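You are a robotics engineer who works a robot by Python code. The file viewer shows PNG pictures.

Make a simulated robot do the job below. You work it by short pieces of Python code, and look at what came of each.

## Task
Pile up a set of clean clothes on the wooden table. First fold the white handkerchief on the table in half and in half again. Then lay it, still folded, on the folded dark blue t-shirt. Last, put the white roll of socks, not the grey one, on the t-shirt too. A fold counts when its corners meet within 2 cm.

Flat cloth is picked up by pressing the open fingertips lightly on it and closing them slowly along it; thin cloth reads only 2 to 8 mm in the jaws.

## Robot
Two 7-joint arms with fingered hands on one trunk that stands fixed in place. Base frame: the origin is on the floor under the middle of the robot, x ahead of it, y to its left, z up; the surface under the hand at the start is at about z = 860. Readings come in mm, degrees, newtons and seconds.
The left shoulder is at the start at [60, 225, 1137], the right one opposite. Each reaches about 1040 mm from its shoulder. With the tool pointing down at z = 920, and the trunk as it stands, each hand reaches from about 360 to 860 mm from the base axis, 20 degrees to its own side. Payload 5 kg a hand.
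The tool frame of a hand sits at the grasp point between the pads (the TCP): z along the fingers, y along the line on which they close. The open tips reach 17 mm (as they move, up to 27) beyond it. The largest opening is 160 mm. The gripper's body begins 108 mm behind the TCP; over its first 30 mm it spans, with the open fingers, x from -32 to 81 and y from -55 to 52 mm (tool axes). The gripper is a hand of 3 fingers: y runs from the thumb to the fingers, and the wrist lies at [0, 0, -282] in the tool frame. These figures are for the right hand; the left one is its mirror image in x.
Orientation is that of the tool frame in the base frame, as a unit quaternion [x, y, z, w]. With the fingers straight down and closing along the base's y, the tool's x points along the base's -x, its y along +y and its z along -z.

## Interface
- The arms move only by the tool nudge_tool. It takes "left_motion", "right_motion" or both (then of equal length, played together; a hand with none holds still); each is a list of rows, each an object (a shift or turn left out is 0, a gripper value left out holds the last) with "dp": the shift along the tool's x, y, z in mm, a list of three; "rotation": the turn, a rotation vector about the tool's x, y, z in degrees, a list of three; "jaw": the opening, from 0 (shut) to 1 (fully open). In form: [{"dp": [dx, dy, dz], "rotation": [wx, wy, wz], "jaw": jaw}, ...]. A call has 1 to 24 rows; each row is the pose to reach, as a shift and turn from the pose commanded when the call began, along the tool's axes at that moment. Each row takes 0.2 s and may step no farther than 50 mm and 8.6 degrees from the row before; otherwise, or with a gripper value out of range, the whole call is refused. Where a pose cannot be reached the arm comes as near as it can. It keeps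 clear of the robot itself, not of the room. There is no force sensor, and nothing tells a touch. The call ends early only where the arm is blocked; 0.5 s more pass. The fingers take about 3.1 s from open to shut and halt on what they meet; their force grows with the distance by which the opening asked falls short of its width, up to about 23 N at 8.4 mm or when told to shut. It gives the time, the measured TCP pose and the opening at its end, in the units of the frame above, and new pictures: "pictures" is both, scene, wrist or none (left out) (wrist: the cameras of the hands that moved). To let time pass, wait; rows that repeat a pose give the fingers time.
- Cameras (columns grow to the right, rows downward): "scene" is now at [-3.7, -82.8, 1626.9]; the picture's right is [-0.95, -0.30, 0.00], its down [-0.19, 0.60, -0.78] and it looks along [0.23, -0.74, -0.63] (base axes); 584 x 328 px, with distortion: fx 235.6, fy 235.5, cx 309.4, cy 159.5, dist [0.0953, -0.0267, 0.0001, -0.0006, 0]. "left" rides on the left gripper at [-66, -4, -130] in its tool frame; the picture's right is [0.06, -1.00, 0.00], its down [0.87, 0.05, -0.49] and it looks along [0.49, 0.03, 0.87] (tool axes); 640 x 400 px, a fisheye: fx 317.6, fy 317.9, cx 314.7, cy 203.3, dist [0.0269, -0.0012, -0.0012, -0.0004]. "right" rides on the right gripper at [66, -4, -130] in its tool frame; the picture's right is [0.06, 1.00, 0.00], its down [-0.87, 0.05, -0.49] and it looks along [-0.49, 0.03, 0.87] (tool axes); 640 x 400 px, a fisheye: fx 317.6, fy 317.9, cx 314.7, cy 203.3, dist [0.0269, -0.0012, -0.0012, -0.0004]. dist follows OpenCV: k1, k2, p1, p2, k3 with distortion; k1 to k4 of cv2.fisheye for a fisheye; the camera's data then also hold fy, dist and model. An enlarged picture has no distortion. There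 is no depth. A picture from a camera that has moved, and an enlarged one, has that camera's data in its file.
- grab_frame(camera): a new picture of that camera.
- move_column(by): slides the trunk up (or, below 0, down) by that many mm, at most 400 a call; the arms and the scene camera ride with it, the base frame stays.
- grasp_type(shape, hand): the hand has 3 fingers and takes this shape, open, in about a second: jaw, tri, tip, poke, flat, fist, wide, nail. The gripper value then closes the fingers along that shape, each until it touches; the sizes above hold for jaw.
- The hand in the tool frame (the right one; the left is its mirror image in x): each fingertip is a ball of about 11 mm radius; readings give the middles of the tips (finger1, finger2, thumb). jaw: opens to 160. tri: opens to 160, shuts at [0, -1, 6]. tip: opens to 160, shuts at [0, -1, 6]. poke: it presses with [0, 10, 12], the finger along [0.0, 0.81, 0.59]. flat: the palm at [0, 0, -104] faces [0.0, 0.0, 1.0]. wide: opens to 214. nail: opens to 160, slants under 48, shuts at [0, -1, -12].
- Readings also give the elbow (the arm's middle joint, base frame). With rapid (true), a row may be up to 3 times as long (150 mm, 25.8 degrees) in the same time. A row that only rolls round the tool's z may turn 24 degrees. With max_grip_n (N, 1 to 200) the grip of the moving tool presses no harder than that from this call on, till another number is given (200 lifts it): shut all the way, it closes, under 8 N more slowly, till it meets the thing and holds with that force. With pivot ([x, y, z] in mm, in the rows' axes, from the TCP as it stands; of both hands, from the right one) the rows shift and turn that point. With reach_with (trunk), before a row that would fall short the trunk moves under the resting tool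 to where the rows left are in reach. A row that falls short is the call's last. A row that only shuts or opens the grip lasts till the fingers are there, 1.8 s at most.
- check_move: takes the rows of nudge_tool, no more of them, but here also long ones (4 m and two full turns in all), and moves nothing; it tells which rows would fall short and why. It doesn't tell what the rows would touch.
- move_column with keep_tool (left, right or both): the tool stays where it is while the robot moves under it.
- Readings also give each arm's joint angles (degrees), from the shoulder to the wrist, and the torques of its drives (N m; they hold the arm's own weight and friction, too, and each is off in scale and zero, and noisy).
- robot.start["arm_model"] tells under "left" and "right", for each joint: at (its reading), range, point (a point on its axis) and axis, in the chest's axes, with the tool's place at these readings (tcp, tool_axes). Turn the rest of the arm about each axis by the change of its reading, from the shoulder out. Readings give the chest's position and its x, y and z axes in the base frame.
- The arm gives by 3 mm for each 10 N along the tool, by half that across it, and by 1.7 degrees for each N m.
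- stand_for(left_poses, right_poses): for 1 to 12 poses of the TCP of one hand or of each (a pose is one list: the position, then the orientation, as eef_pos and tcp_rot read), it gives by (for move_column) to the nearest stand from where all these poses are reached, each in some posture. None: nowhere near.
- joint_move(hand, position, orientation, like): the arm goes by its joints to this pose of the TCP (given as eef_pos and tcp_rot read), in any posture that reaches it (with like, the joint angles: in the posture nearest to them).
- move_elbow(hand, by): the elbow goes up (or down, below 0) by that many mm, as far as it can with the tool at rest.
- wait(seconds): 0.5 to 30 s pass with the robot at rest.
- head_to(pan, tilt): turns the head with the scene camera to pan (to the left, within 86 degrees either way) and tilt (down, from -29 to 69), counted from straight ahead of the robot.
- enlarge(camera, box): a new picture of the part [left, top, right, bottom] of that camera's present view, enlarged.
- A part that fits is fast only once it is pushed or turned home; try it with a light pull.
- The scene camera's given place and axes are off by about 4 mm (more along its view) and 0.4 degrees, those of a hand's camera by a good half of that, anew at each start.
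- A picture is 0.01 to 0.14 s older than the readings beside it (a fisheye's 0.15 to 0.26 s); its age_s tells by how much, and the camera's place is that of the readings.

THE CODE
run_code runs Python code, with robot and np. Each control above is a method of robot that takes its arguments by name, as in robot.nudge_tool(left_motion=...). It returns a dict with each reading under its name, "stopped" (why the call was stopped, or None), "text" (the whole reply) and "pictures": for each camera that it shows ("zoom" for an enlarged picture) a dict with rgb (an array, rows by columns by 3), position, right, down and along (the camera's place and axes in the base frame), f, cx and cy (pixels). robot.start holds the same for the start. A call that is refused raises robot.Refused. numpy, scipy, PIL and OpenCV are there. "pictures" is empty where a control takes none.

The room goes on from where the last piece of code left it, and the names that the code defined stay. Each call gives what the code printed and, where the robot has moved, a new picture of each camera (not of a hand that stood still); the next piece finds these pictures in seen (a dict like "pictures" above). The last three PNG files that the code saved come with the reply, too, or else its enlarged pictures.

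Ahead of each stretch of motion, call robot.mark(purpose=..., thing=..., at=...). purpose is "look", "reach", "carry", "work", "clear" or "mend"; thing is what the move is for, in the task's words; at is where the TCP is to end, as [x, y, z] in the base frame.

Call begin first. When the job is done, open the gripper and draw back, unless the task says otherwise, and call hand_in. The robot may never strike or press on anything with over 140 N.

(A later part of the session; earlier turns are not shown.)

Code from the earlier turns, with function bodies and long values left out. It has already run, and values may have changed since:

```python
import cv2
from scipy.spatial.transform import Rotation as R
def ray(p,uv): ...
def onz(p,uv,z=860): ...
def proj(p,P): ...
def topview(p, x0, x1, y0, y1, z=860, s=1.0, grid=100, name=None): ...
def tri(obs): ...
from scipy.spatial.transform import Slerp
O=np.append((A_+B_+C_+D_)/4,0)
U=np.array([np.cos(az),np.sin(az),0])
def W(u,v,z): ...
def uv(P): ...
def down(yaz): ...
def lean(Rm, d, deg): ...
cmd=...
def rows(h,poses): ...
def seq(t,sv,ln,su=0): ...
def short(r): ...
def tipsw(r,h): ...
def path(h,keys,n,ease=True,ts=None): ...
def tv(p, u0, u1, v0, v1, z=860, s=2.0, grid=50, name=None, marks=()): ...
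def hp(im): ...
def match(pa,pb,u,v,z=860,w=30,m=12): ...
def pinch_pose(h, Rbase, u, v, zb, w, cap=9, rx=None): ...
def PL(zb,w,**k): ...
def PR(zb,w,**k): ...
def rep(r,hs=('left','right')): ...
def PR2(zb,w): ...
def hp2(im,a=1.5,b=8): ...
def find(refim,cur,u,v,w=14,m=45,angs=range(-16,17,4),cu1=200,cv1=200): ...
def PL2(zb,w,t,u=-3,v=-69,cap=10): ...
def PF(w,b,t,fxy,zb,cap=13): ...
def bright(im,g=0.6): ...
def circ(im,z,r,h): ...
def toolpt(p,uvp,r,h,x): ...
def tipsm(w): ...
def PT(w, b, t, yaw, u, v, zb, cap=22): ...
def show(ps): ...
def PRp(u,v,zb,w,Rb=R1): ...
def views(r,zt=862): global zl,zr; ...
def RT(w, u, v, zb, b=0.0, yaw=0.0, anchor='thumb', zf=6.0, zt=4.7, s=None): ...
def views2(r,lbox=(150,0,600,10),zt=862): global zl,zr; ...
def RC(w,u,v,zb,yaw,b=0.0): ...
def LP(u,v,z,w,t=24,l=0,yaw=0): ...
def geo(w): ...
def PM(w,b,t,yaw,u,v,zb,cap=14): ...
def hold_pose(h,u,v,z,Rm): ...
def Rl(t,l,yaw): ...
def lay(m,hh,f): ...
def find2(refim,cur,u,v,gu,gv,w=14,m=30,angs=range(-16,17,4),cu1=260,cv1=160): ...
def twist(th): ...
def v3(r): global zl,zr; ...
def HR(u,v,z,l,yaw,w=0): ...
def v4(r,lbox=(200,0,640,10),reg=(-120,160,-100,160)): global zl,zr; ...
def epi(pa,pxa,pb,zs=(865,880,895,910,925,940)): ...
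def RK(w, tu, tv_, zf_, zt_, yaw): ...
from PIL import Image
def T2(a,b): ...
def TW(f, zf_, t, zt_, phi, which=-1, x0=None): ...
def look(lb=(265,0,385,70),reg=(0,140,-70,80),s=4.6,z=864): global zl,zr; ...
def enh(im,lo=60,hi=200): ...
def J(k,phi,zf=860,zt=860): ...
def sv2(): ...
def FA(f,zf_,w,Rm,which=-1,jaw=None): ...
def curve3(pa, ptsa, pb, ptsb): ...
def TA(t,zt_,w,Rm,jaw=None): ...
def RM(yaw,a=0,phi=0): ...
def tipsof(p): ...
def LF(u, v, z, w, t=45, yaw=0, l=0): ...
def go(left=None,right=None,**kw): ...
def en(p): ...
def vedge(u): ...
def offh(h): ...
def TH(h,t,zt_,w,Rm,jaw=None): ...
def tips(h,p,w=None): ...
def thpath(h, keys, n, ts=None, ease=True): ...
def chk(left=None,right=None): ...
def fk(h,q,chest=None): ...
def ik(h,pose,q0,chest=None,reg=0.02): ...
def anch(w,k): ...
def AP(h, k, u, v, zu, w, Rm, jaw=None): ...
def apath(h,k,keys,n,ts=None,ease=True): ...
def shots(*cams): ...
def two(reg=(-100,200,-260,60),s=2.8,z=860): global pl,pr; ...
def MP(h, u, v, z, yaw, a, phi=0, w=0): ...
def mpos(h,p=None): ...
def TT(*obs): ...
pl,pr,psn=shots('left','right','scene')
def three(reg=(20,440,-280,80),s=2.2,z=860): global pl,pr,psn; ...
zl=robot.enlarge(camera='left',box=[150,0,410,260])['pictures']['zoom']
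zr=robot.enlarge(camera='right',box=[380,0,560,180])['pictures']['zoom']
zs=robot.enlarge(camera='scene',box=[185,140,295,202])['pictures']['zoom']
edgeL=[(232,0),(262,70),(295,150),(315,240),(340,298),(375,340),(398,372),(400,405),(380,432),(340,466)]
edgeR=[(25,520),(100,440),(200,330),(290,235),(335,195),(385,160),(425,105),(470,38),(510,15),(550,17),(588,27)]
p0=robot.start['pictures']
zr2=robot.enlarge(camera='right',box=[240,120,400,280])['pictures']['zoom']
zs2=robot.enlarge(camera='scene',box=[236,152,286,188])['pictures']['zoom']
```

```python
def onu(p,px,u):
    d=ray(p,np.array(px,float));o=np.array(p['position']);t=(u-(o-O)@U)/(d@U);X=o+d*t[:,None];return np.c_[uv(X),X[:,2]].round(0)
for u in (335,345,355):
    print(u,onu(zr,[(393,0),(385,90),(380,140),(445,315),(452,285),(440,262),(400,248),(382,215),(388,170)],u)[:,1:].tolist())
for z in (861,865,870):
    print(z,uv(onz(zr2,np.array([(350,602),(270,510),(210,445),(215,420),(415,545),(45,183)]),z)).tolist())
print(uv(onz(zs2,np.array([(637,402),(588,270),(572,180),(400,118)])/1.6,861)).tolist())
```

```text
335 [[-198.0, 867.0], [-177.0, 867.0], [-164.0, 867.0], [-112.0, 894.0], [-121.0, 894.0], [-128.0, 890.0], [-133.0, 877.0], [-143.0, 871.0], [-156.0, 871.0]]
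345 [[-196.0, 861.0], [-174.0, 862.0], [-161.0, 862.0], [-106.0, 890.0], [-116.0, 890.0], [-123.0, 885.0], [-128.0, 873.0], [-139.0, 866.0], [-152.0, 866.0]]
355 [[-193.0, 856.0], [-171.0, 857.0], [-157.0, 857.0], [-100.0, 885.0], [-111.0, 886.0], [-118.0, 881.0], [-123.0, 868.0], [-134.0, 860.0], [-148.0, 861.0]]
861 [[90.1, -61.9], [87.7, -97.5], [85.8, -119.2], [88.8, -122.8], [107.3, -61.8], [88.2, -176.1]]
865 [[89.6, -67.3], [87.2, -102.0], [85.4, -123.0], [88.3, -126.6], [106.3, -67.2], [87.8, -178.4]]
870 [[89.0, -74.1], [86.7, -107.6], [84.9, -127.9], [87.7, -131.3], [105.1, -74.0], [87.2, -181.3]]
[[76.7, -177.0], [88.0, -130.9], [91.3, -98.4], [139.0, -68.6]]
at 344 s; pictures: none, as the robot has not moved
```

```python
from scipy.optimize import minimize
def elast(Lp,x,h,ang,th0=None,lb=21.8,N=50):
    # bottom edge at 0, cloth runs +x, folds back; pinch at material length Lp, place (x,h), direction ang (deg, 180=toward -x, 135= up and -x)
    ds=Lp/N
    if th0 is None:
        s=(np.arange(N)+.5)*ds;th0=np.interp(s,[0,Lp*0.45,Lp*0.65,Lp*0.8,Lp],[0,0,np.pi*1.1,np.pi,np.radians(ang)])
    def E(th):
        c,s_=np.cos(th),np.sin(th);X=np.cumsum(c)*ds;Zz=np.cumsum(s_)*ds
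        d=np.diff(np.r_[th,np.radians(ang)]);wt=np.r_[np.ones(N-1),2]
        e=0.5*lb**3*np.sum(wt*d*d)/ds+np.sum(Zz)*ds
        pen=np.minimum(Zz,0);k=20
        e+=0.5*k*np.sum(pen**2)*ds+0.5*200*((X[-1]-x)**2+(Zz[-1]-h)**2)
        gZ=ds+k*pen*ds;gZ[-1]+=200*(Zz[-1]-h);gX=np.zeros(N);gX[-1]=200*(X[-1]-x)
        cZ=np.cumsum(gZ[::-1])[::-1];cX=np.cumsum(gX[::-1])[::-1]
        g=(cZ*c-cX*s_)*ds;m=lb**3*wt*d/ds;g-=m;g[1:]+=m[:-1]
        return e,g
    th=minimize(E,th0,jac=True,method='L-BFGS-B',options=dict(maxiter=5000,maxfun=20000)).x
    return th,np.r_[0,np.cumsum(np.cos(th))*ds],np.r_[0,np.cumsum(np.sin(th))*ds]
im=np.full((520,900,3),255,np.uint8)
for i,(Lp,x,h,ang) in enumerate([(251,18,34,124),(263,19,30,122),(251,44,34,124),(251,36,22,135),(251,30,22,135),(263,30,22,135),(263,22,22,135),(251,86,75,125)]):
    th,X,Zz=elast(Lp,x,h,ang)
    j=np.argmax(X);top=np.arange(j,len(X));
    pk=top[np.argmax(Zz[top][:12])];lo=pk+np.argmin(Zz[pk:])
    land=X[lo]-(273-lo*Lp/50)
    print((Lp,x,h,ang),'apex',X[j].round(1),'loop h',Zz[pk].round(1),'low',X[lo].round(1),Zz[lo].round(1),'tip lands',land.round(1))
    ox,oy=(i%2)*450+20,(i//2)*125+110
    cv2.polylines(im,[np.c_[ox+X*2.5,oy-Zz*1.3].astype(np.int32)],False,(0,0,0),1)
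Image.fromarray(im).save('a.png')
```

```text
(251, 18, 34, 124) apex 119.5 loop h 18.9 low 57.6 -0.2 tip lands -19.6
(263, 19, 30, 122) apex 127.2 loop h 19.3 low 63.9 -0.2 tip lands -3.9
(251, 44, 34, 124) apex 131.9 loop h 18.3 low 77.6 -0.1 tip lands 5.4
(251, 36, 22, 135) apex 132.2 loop h 18.9 low 73.5 -0.2 tip lands 6.3
(251, 30, 22, 135) apex 129.5 loop h 18.9 low 67.7 -0.2 tip lands 0.5
(263, 30, 22, 135) apex 135.5 loop h 19.1 low 70.0 -0.2 tip lands 12.6
(263, 22, 22, 135) apex 131.6 loop h 19.3 low 67.3 -0.2 tip lands 4.7
(251, 86, 75, 125) apex 151.0 loop h 47.1 low 107.6 47.1 tip lands 50.5
at 344 s; pictures: a.png
```

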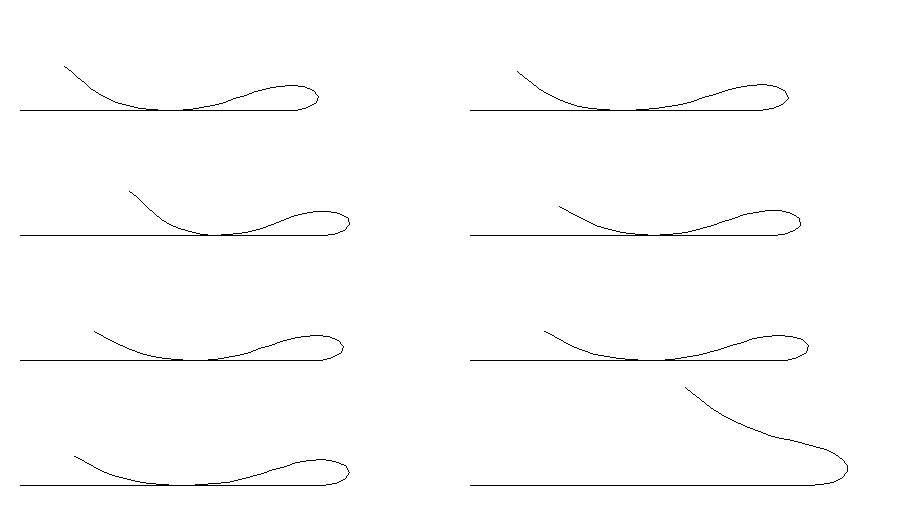

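```python
KL=[MP('left',323,-150,925,-105,36),MP('left',325,-105,935,-104,38),MP('left',324,-122,905,-105,40),MP('left',323,-163,883,-105,42)]
KR=[MP('right',106,-135,928,-32,32),MP('right',108,-82,938,-35,33),MP('right',107,-98,905,-35,35),MP('right',105,-140,883,-35,36)]
ts=[0,0.22,0.45,0.68,1]
L=path('left',KL,18,ts=ts);Rr=path('right',KR,18,ts=ts)
robot.mark(purpose='work',thing='white handkerchief (first fold)',at=L[-1][0].tolist())
r=go(left=L,right=Rr);rep(r)
zr=robot.enlarge(camera='right',box=[300,0,600,300])['pictures']['zoom'];Image.fromarray(en(zr)['rgb']).save('b.png')
zl=robot.enlarge(camera='left',box=[150,0,450,300])['pictures']['zoom'];Image.fromarray(en(zl)['rgb']).save('a.png')
zs=robot.enlarge(camera='scene',box=[185,140,295,202])['pictures']['zoom'];Image.fromarray(tv(en(zs),20,400,-230,-10,s=2.6,grid=20)).save('c.png')
```

```text
left max step 18.1 0.7
right max step 21.3 1.0
left err [-0.9 -0.2  2.7] [-0.1 -0.4 -0. ] width 0.0
right err [1.4 0.6 0.2] [-0.   0.1 -0. ] width 0.2
left tipbottom [878.4 875.  871. ] uv [[306.0, -156.9], [336.6, -156.4], [324.0, -166.3]] tool [[-14.9, 10.7, 6.1], [14.8, 2.8, 3.7], [0.1, -4.5, 2.4]] tq [-6.08, -25.37, 9.48, -7.75, -0.6, -0.71, -0.28]
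right tipbottom [872.5 870.7 866.7] uv [[118.1, -149.3], [101.8, -124.0], [101.8, -141.9]] tool [[14.7, 4.0, 5.0], [-15.4, 3.9, 7.1], [-0.7, -6.8, 4.3]] tq [-4.01, -11.63, 5.09, -2.12, -0.08, -0.24, 0.2]
at 348 s; pictures: scene, right, left, b.png, a.png, c.png
```

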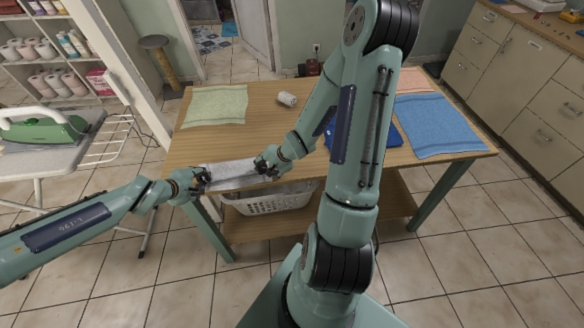

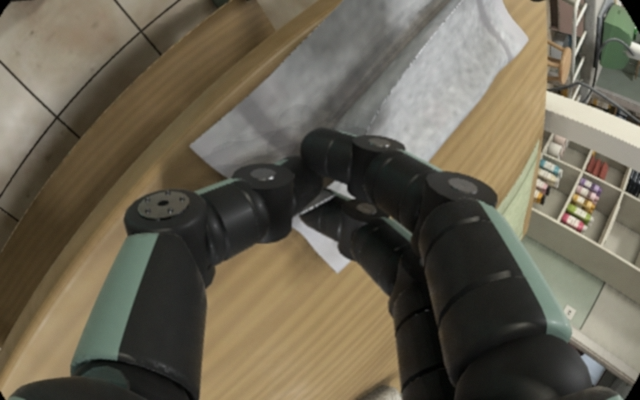

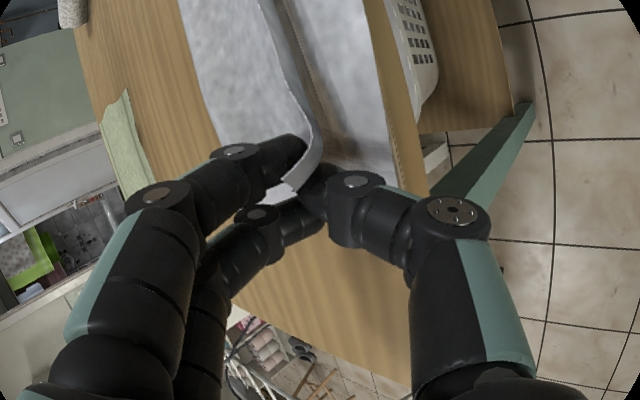

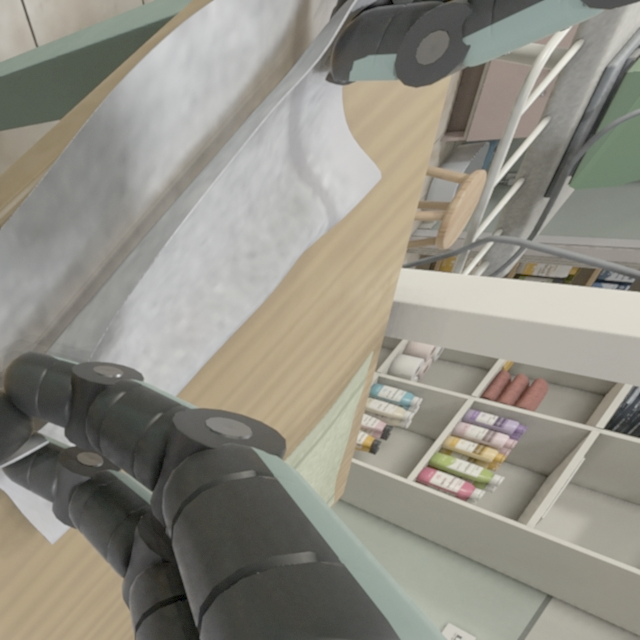

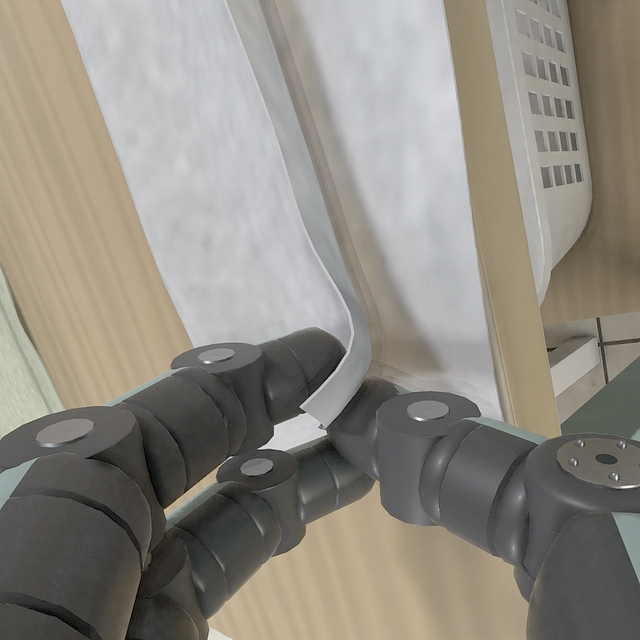

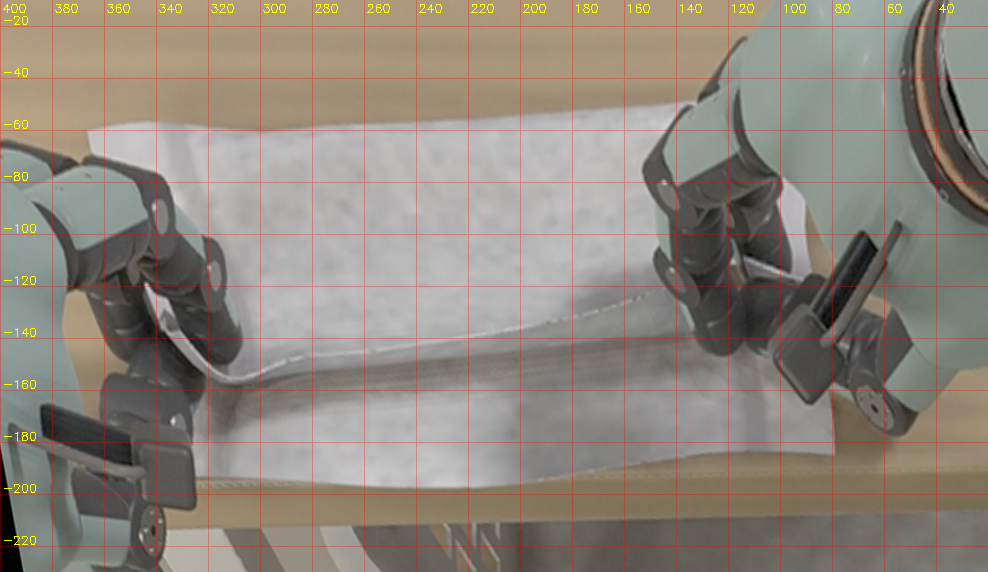

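```python
pr,psn=shots('right','scene')
q=proj(zs,np.array([W(366,-60,860)]))[0]
print('Eb',TT((zs,q),(zr,(382,176))))
print(onu(zr,[(382,176),(365,152),(345,125),(343,90)],352).tolist())
for z in (861,870,880): print(z,'Et',uv(onz(pr,(338,273),z)),'D',uv(onz(pr,(190,146),z)),'edge',uv(onz(pr,(292,225),z)))
zr2=robot.enlarge(camera='right',box=[180,110,380,310])['pictures']['zoom'];Image.fromarray(en(zr2)['rgb']).save('a.png')
```

```text
Eb ([353.1, -86.2], 887.2, [1.7, 1.7])
[[352.0, -88.0, 887.0], [352.0, -101.0, 877.0], [352.0, -115.0, 866.0], [352.0, -131.0, 863.0]]
861 Et [[ 90.7 -36.7]] D [[  77.9 -186.2]] edge [[  88.9 -108.3]]
870 Et [[ 89.8 -51. ]] D [[  77.9 -190. ]] edge [[  88.2 -117.6]]
880 Et [[ 88.8 -66.8]] D [[  78.  -194.2]] edge [[  87.3 -127.9]]
at 348 s; pictures: a.png
```

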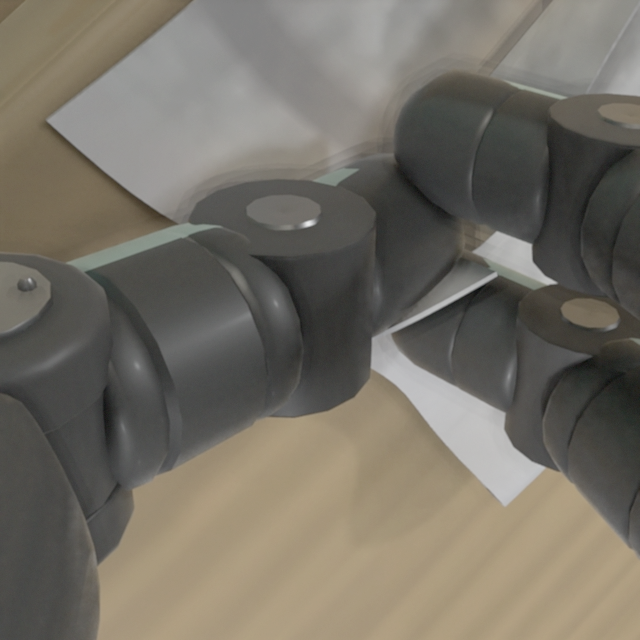

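```python
edgeL=np.array([(225,0),(258,75),(285,160),(303,232),(335,280),(353,320)],float)
edgeR=np.array([(88,362),(125,298),(170,235),(220,175),(262,122),(300,82),(322,55)],float)
edgeS=proj(zs,np.array([W(u,v,860) for u,v in [(146,-123),(200,-136),(240,-142),(285,-148),(310,-156)]]))
for z in (875,885,895,905,915):
    a,b,c=uv(onz(zl,edgeL,z)),uv(onz(zr,edgeR,z)),uv(onz(zs,edgeS,z))
    print(z,[ (u,[round(float(np.interp(u,x[:,0],x[:,1],left=np.nan,right=np.nan)),0) for x in (a,b,c)]) for u in (150,180,215,250,280)])
```

```text
875 [(150, [nan, -133.0, -137.0]), (180, [nan, -144.0, -144.0]), (215, [nan, -151.0, -151.0]), (250, [-153.0, -157.0, -156.0]), (280, [-156.0, -160.0, -160.0])]
885 [(150, [nan, -145.0, -145.0]), (180, [nan, -154.0, -152.0]), (215, [nan, -161.0, -159.0]), (250, [-164.0, -166.0, -164.0]), (280, [-167.0, -169.0, -168.0])]
895 [(150, [nan, -156.0, -153.0]), (180, [nan, -165.0, -161.0]), (215, [nan, -170.0, -167.0]), (250, [-175.0, -174.0, -172.0]), (280, [-177.0, nan, -177.0])]
905 [(150, [nan, -168.0, -162.0]), (180, [nan, -175.0, -169.0]), (215, [nan, -180.0, -175.0]), (250, [-186.0, nan, -180.0]), (280, [-188.0, nan, -186.0])]
915 [(150, [nan, -179.0, -170.0]), (180, [nan, -184.0, -177.0]), (215, [nan, -188.0, -183.0]), (250, [-196.0, nan, -188.0]), (280, [-199.0, nan, -195.0])]
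at 348 s; pictures: none, as the robot has not moved
```

```python
tl=tips('left',cmd['left'])[2];tr=tips('right',cmd['right'])[2]
L=apath('left','t',[(tl[0],tl[1]-3,tl[2],26,RM(-105,-42)),(tl[0]+8,tl[1]-42,tl[2]-2,44,RM(-103,-40)),(tl[0]+12,tl[1]-85,tl[2]+5,60,RM(-98,-36))],12,ts=[0,0.33,0.7,1],ease=False)
Rr=apath('right','t',[(tr[0]-2,tr[1]-2,tr[2]+1,26,RM(-35,-35)),(tr[0]-24,tr[1]-32,tr[2]+4,44,RM(-38,-32)),(tr[0]-42,tr[1]-58,tr[2]+35,60,RM(-45,-22))],12,ts=[0,0.33,0.7,1],ease=False)
robot.mark(purpose='clear',thing='white handkerchief',at=L[-1][0].tolist())
r=go(left=L,right=Rr);rep(r)
zs=robot.enlarge(camera='scene',box=[185,140,295,202])['pictures']['zoom'];Image.fromarray(tv(en(zs),20,400,-240,-10,s=2.6,grid=20)).save('c.png')
pl,pr=shots('left','right')
Image.fromarray(tv(en(pl),20,400,-240,-10,s=2.6,grid=20)).save('a.png');Image.fromarray(tv(en(pr),20,400,-240,-10,s=2.6,grid=20)).save('b.png')
```

```text
left max step 11.3 1.8
right max step 12.5 3.4
left err [-0.6  0.5  2.8] [-0.2  0.1  0.2] width 58.9
right err [0.6 0.3 0.6] [ 0.   0.1 -0. ] width 59.5
left tipbottom [919.6 919.5 872.9] uv [[313.0, -190.3], [344.2, -187.8], [337.5, -256.1]] tool [[-15.5, 40.8, 7.5], [15.8, 39.4, 6.5], [0.1, -42.1, 4.8]] tq [-6.17, -22.79, 9.28, -7.56, -0.58, -0.81, -0.2]
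right tipbottom [932.  931.2 903. ] uv [[120.3, -159.8], [99.0, -139.2], [55.6, -203.9]] tool [[14.6, 39.7, 5.9], [-15.0, 39.0, 6.5], [0.1, -42.5, 4.2]] tq [-4.51, -6.05, 4.7, -4.81, -0.12, -0.49, 0.1]
at 352 s; pictures: scene, right, left, c.png, a.png, b.png
```

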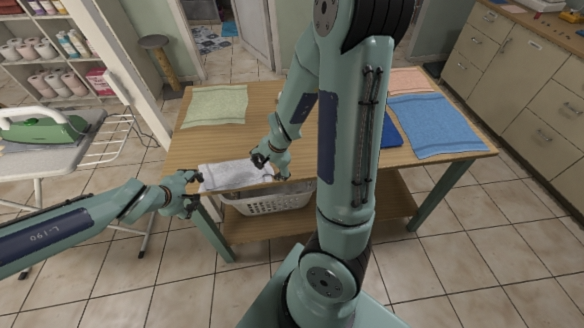

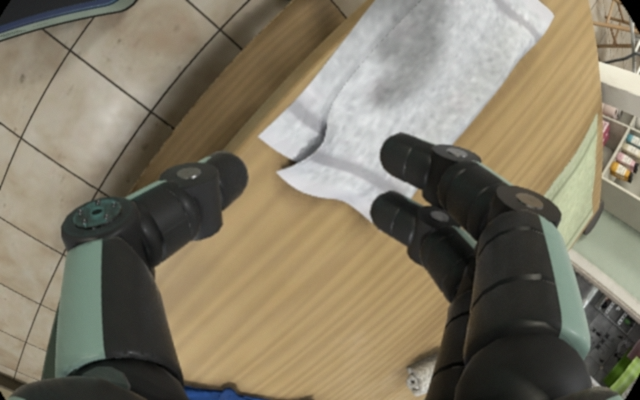

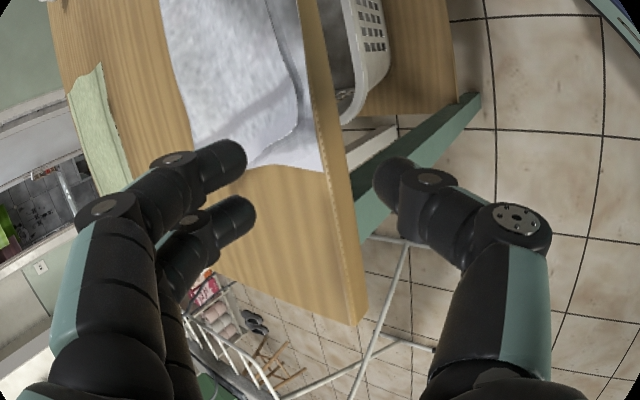

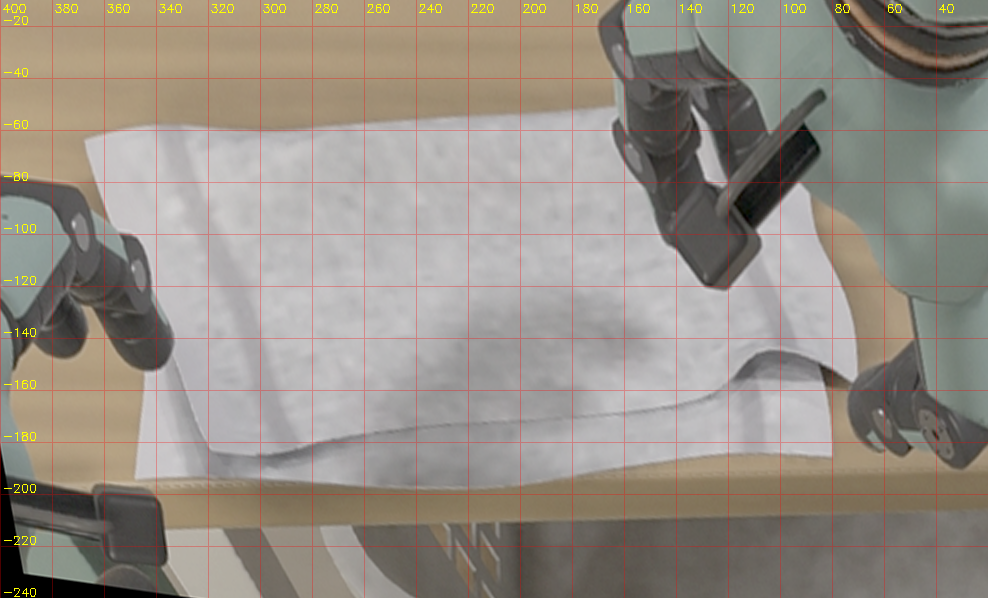

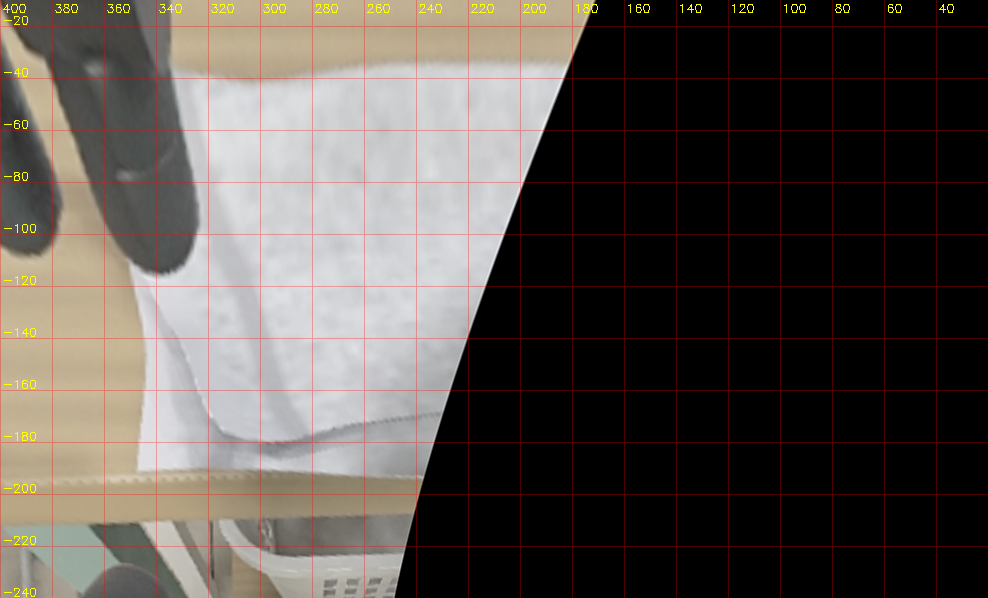

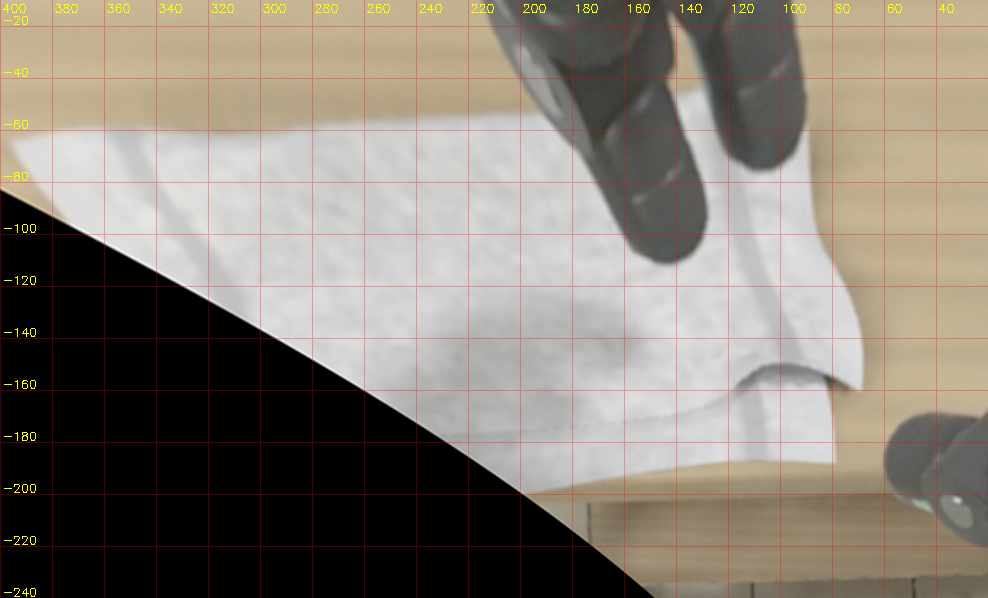

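```python
zl=robot.enlarge(camera='left',box=[220,70,340,190])['pictures']['zoom'];Image.fromarray(enh(zl['rgb'])).save('a.png')
zr=robot.enlarge(camera='right',box=[240,90,400,250])['pictures']['zoom'];Image.fromarray(enh(zr['rgb'])).save('b.png')
zs2=robot.enlarge(camera='scene',box=[190,155,255,198])['pictures']['zoom'];Image.fromarray(cv2.resize(enh(zs2['rgb']),None,fx=1.6,fy=1.6,interpolation=cv2.INTER_CUBIC)).save('c.png')
```

```text
at 352 s; pictures: a.png, b.png, c.png
```

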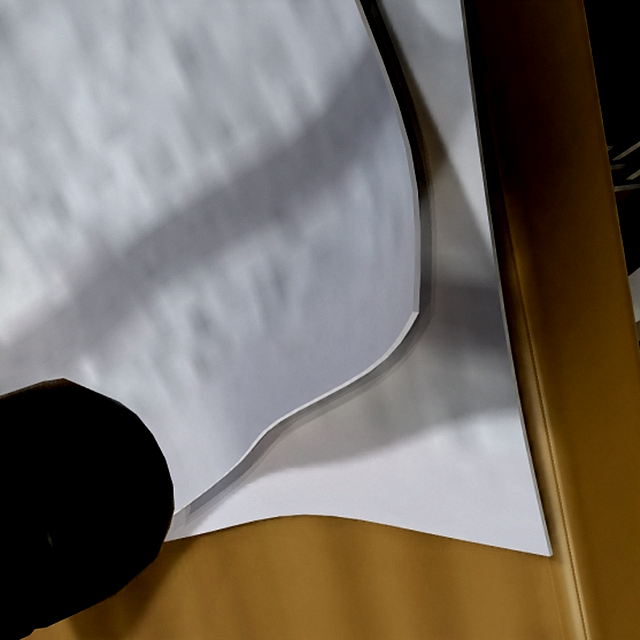

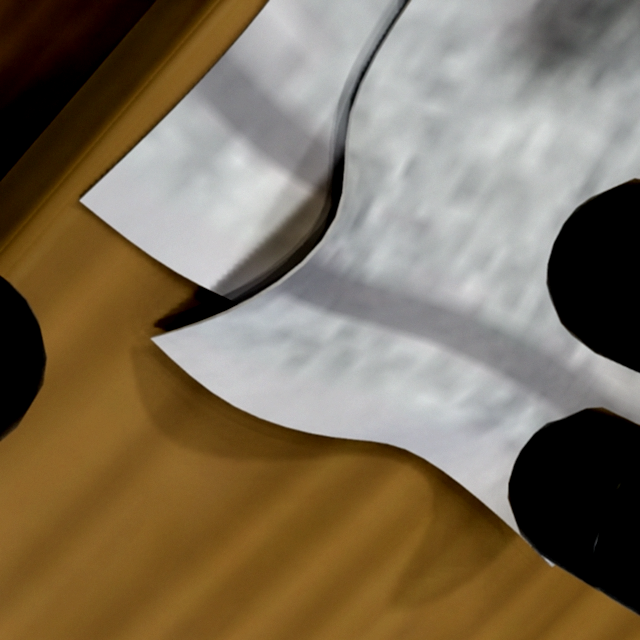

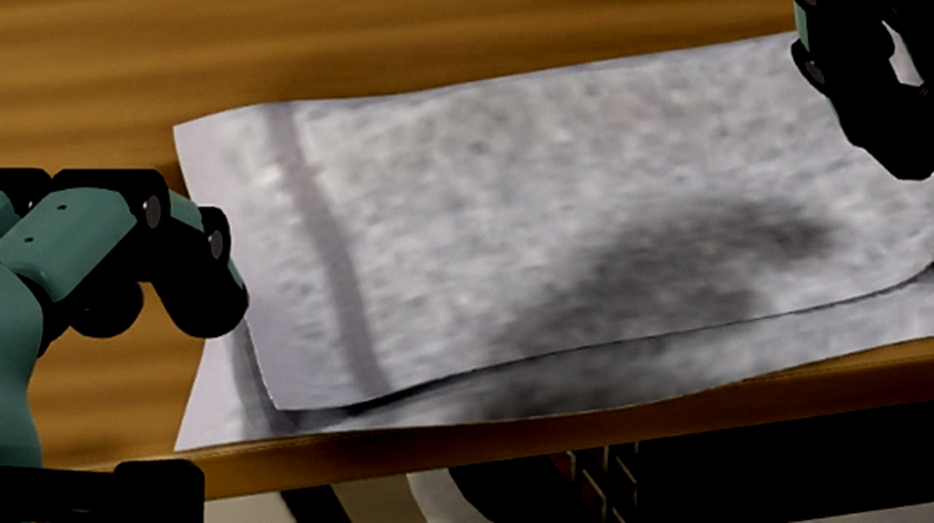

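```python
p1=TW((118,-65),890,(205,-68),890,5);print(TW.info)
p2=TW((118,-73),860.8,(205,-77),860.8,5)
midR=Slerp([0,1],R.concatenate([cmd['right'][1],p1[1]]))
print(np.degrees((cmd['right'][1].inv()*p1[1]).as_rotvec()))
Rr=path('right',[(W(130,-110,945),midR(0.5),0.4),(p1[0]+[0,0,12],midR(0.97),p1[2]),p1],20,ts=[0,0.46,0.88,1])
for p in Rr[::3]: print(tips('right',p).tolist())
x=chk(right=Rr[1::2]+[p2,TW((252,-80),860.8,(338,-82),860.8,5)])
```

```text
(array([  63.7, -167.9,   -1.7]), array([124.3, -35.8]), np.float64(892.6))
[  6.51961364 -22.35023502 120.72741588]
right max step 12.8 9.1
[[122.8, -153.4, 933.9], [100.5, -133.3, 933.6], [60.6, -200.7, 904.3]]
[[129.4, -125.4, 939.8], [102.7, -111.8, 937.9], [82.3, -189.3, 911.0]]
[[133.2, -89.8, 942.3], [103.5, -87.4, 938.8], [114.8, -169.8, 916.8]]
[[131.5, -58.6, 939.5], [104.0, -69.5, 934.9], [151.4, -141.4, 920.4]]
[[131.1, -34.6, 924.8], [111.4, -56.9, 920.5], [186.3, -101.0, 913.9]]
[[126.9, -32.0, 907.0], [117.5, -60.3, 903.9], [203.7, -72.5, 902.8]]
[[124.6, -35.3, 895.1], [117.9, -64.5, 892.5], [204.9, -68.6, 892.3]]
every row is in reach
right fingertips at the last pose, as now bent (base frame): [[653.0, -381.0, 875.0], [629.0, -364.0, 873.0], [688.0, -305.0, 873.0]]
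at 352 s; pictures: scene
```

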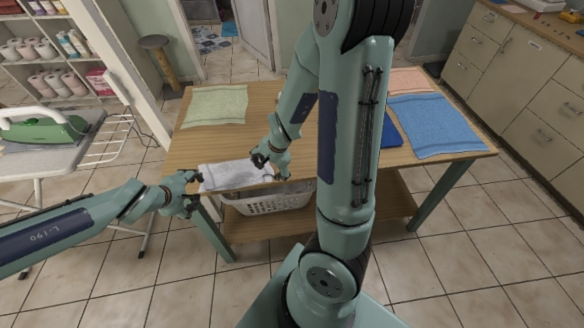

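```python
Rr=path('right',[(W(130,-110,945),midR(0.48),0.4),(p1[0]+[0,0,12],midR(0.96),p1[2]),p1],22,ts=[0,0.46,0.9,1])
robot.mark(purpose='work',thing='white handkerchief (flatten the crease)',at=p2[0].tolist())
r=go(right=Rr)
r=go(right=path('right',[p2],5));rep(r,('right',))
def sview(name='c.png',reg=(20,400,-240,-10),s=2.6,box=(185,140,295,202),z=861):
    global zs
    zs=robot.enlarge(camera='scene',box=list(box))['pictures']['zoom'];Image.fromarray(tv(en(zs),*reg,z=z,s=s,grid=20)).save(name)
sview()
pl,pr=shots('left','right')
Image.fromarray(tv(en(pr),20,400,-240,-10,s=2.6,grid=20)).save('b.png')
```

```text
right max step 11.1 8.1
right err [1.  1.1 0.5] [ 0.1 -0.   0.1] width 63.3
right max step 8.0 0.2
right err [ 0.4 -0.   2.7] [ 0.3 -0.2 -0.1] width 63.1
right tipbottom [865.8 862.4 863.3] uv [[125.1, -43.8], [118.4, -74.1], [205.1, -77.6]] tool [[15.3, 42.4, 5.6], [-15.9, 42.2, 6.3], [-0.1, -43.1, 4.8]] tq [-8.86, -12.12, -4.72, -4.0, -0.52, 0.16, 0.0]
at 358 s; pictures: scene, right, c.png, b.png
```

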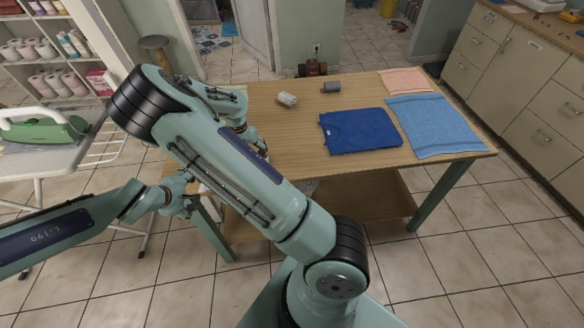

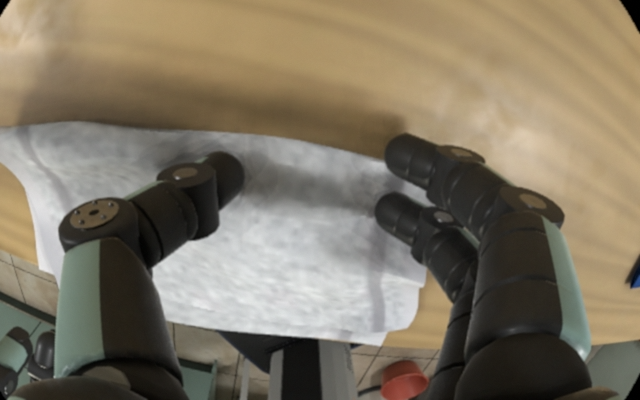

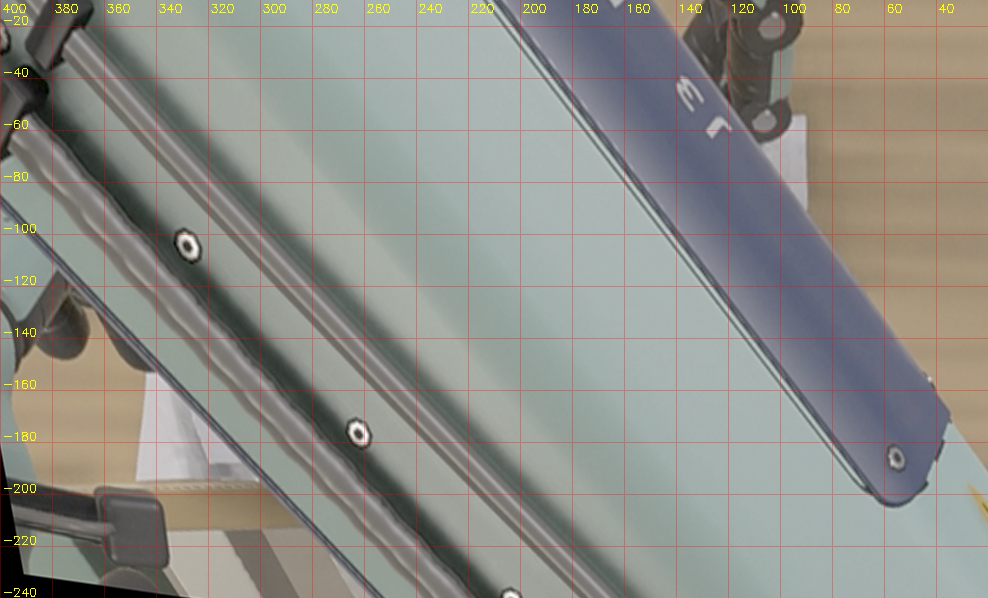

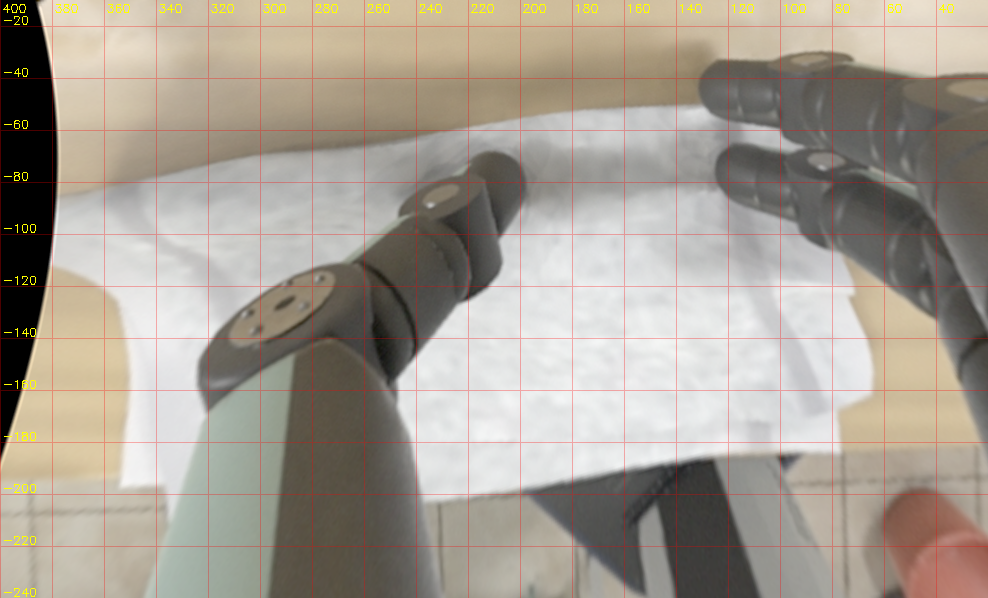

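```python
zr=robot.enlarge(camera='right',box=[260,120,500,360])['pictures']['zoom'];Image.fromarray(enh(zr['rgb'])).save('a.png')
zr2=robot.enlarge(camera='right',box=[0,100,240,340])['pictures']['zoom'];Image.fromarray(enh(zr2['rgb'])).save('b.png')
zl=robot.enlarge(camera='left',box=[140,0,340,200])['pictures']['zoom'];Image.fromarray(enh(zl['rgb'])).save('c.png')
print(r['right_joint angles'],r['right_elbow'],uv(np.array(r['right_elbow'])))
```

```text
[-26.2, 57.6, -71.7, 103.4, 37.1, 51.8, 49.4] [384.3, -181.7, 1371.8] [ 200.9 -380.7]
at 358 s; pictures: a.png, b.png, c.png
```

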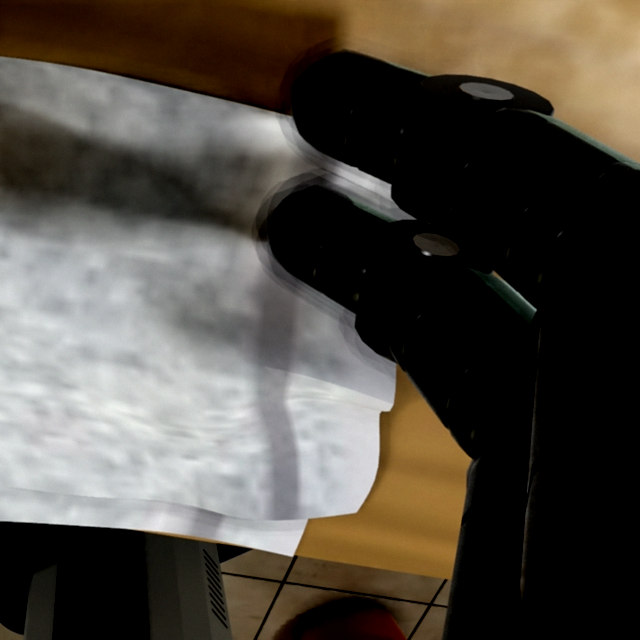

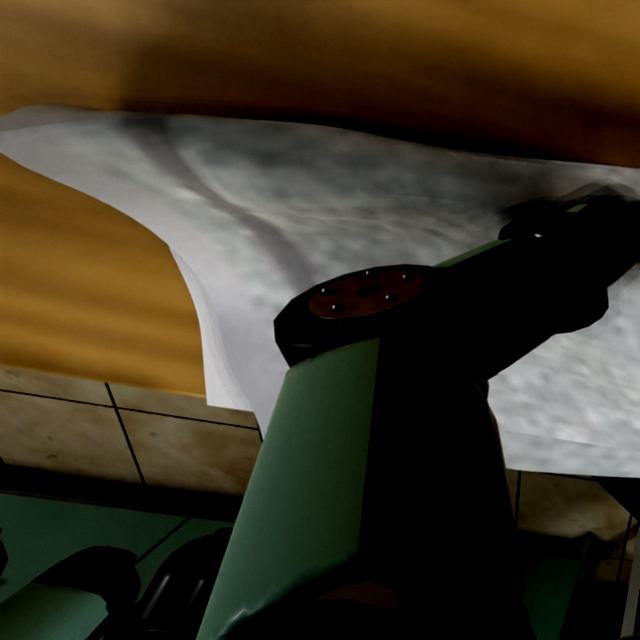

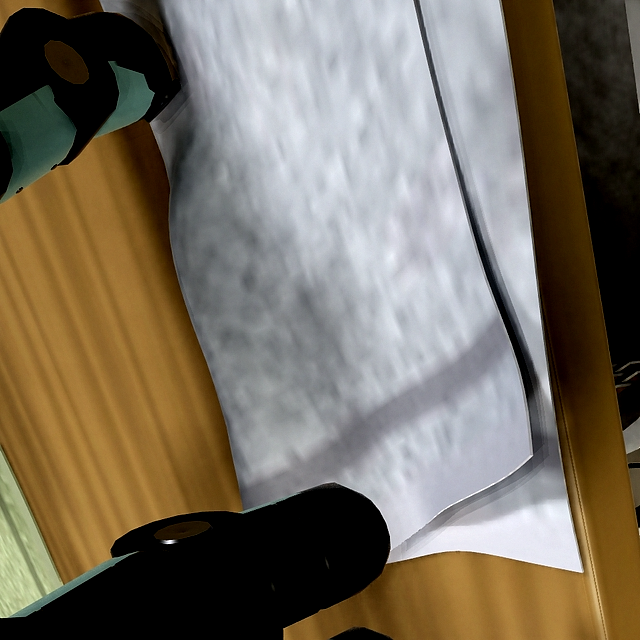

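```python
k1=TW((112,-80),864.3,(199,-84),864.3,5);k2=TW((100,-125),864.3,(187,-129),864.3,5);k3=TW((104,-182),864.3,(191,-186),864.3,5)
Rr=path('right',[k1,k2,k3],14,ts=[0,0.18,0.55,1])
robot.mark(purpose='work',thing='white handkerchief (smooth the top layer)',at=k3[0].tolist())
r=go(right=Rr);rep(r,('right',))
pl,pr=shots('left','right')
Image.fromarray(tv(en(pr),20,400,-240,-10,s=2.6,grid=20)).save('b.png');Image.fromarray(tv(en(pl),20,400,-240,-10,s=2.6,grid=20)).save('a.png')
```

```text
right max step 13.6 0.0
right err [ 0.2 -0.2  1. ] [0.1 0.  0. ] width 64.5
right tipbottom [867.8 864.4 865.3] uv [[110.8, -152.8], [104.1, -183.1], [192.4, -186.4]] tool [[15.3, 42.4, 5.6], [-15.9, 42.2, 6.3], [0.5, -44.6, 4.4]] tq [-9.55, -10.18, -5.56, -4.8, -0.24, -0.01, 0.15]
at 362 s; pictures: scene, right, b.png, a.png
```

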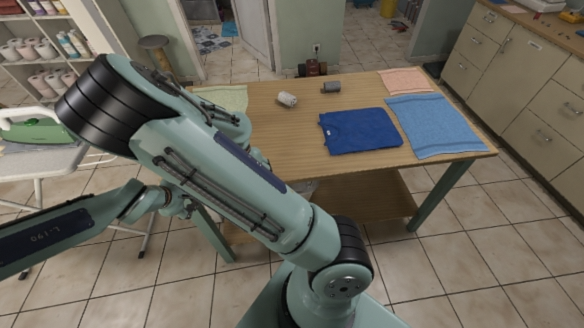

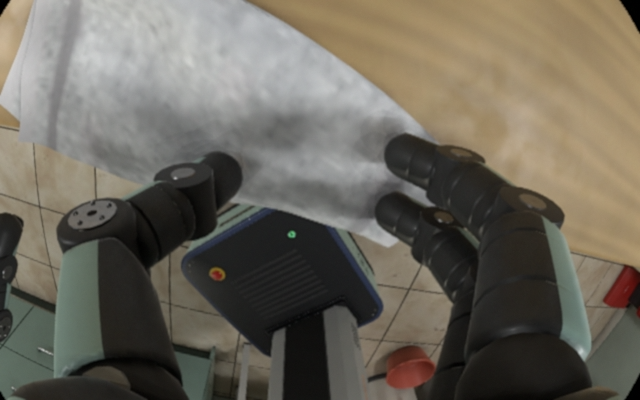

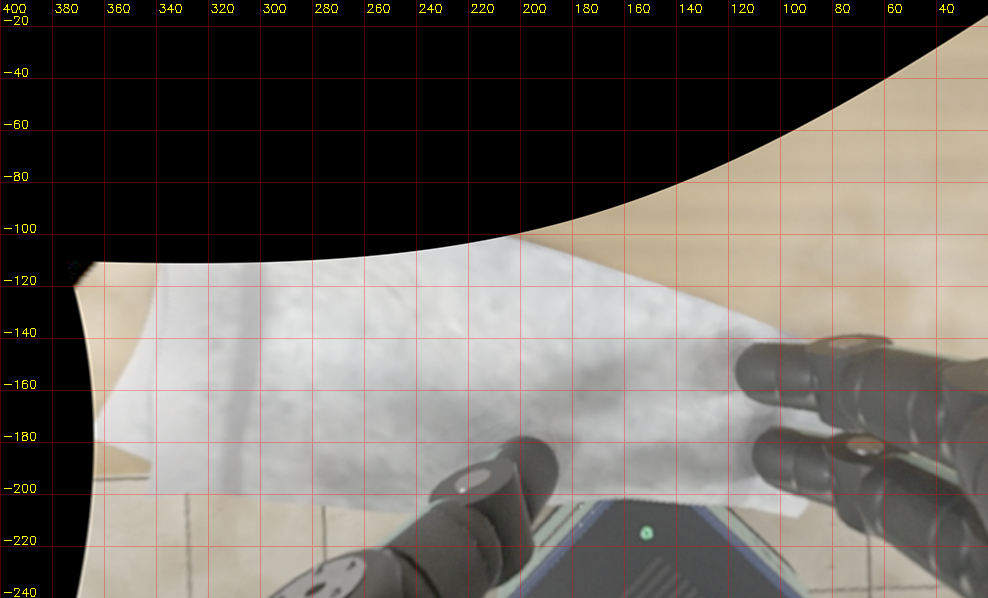

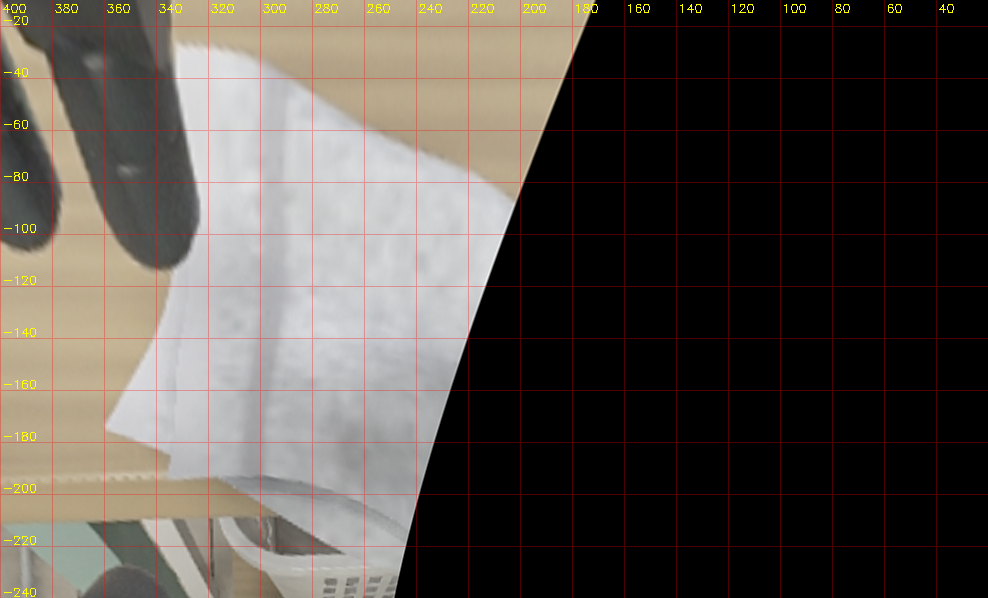

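```python
Image.fromarray(tv(en(p0['scene']),-200,200,-200,200,s=2.2,grid=20)).save('a.png')
Image.fromarray(tv(en(p0['right']),-200,200,-200,200,s=2.2,grid=20)).save('b.png')
zl=robot.enlarge(camera='left',box=[120,0,420,300])['pictures']['zoom'];Image.fromarray(en(zl)['rgb']).save('c.png')
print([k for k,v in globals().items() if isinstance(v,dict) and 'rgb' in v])
```

```text
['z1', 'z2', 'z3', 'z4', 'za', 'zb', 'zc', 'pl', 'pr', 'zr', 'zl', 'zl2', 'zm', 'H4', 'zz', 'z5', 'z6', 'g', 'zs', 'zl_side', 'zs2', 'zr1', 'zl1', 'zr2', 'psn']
at 363 s; pictures: a.png, b.png, c.png
```

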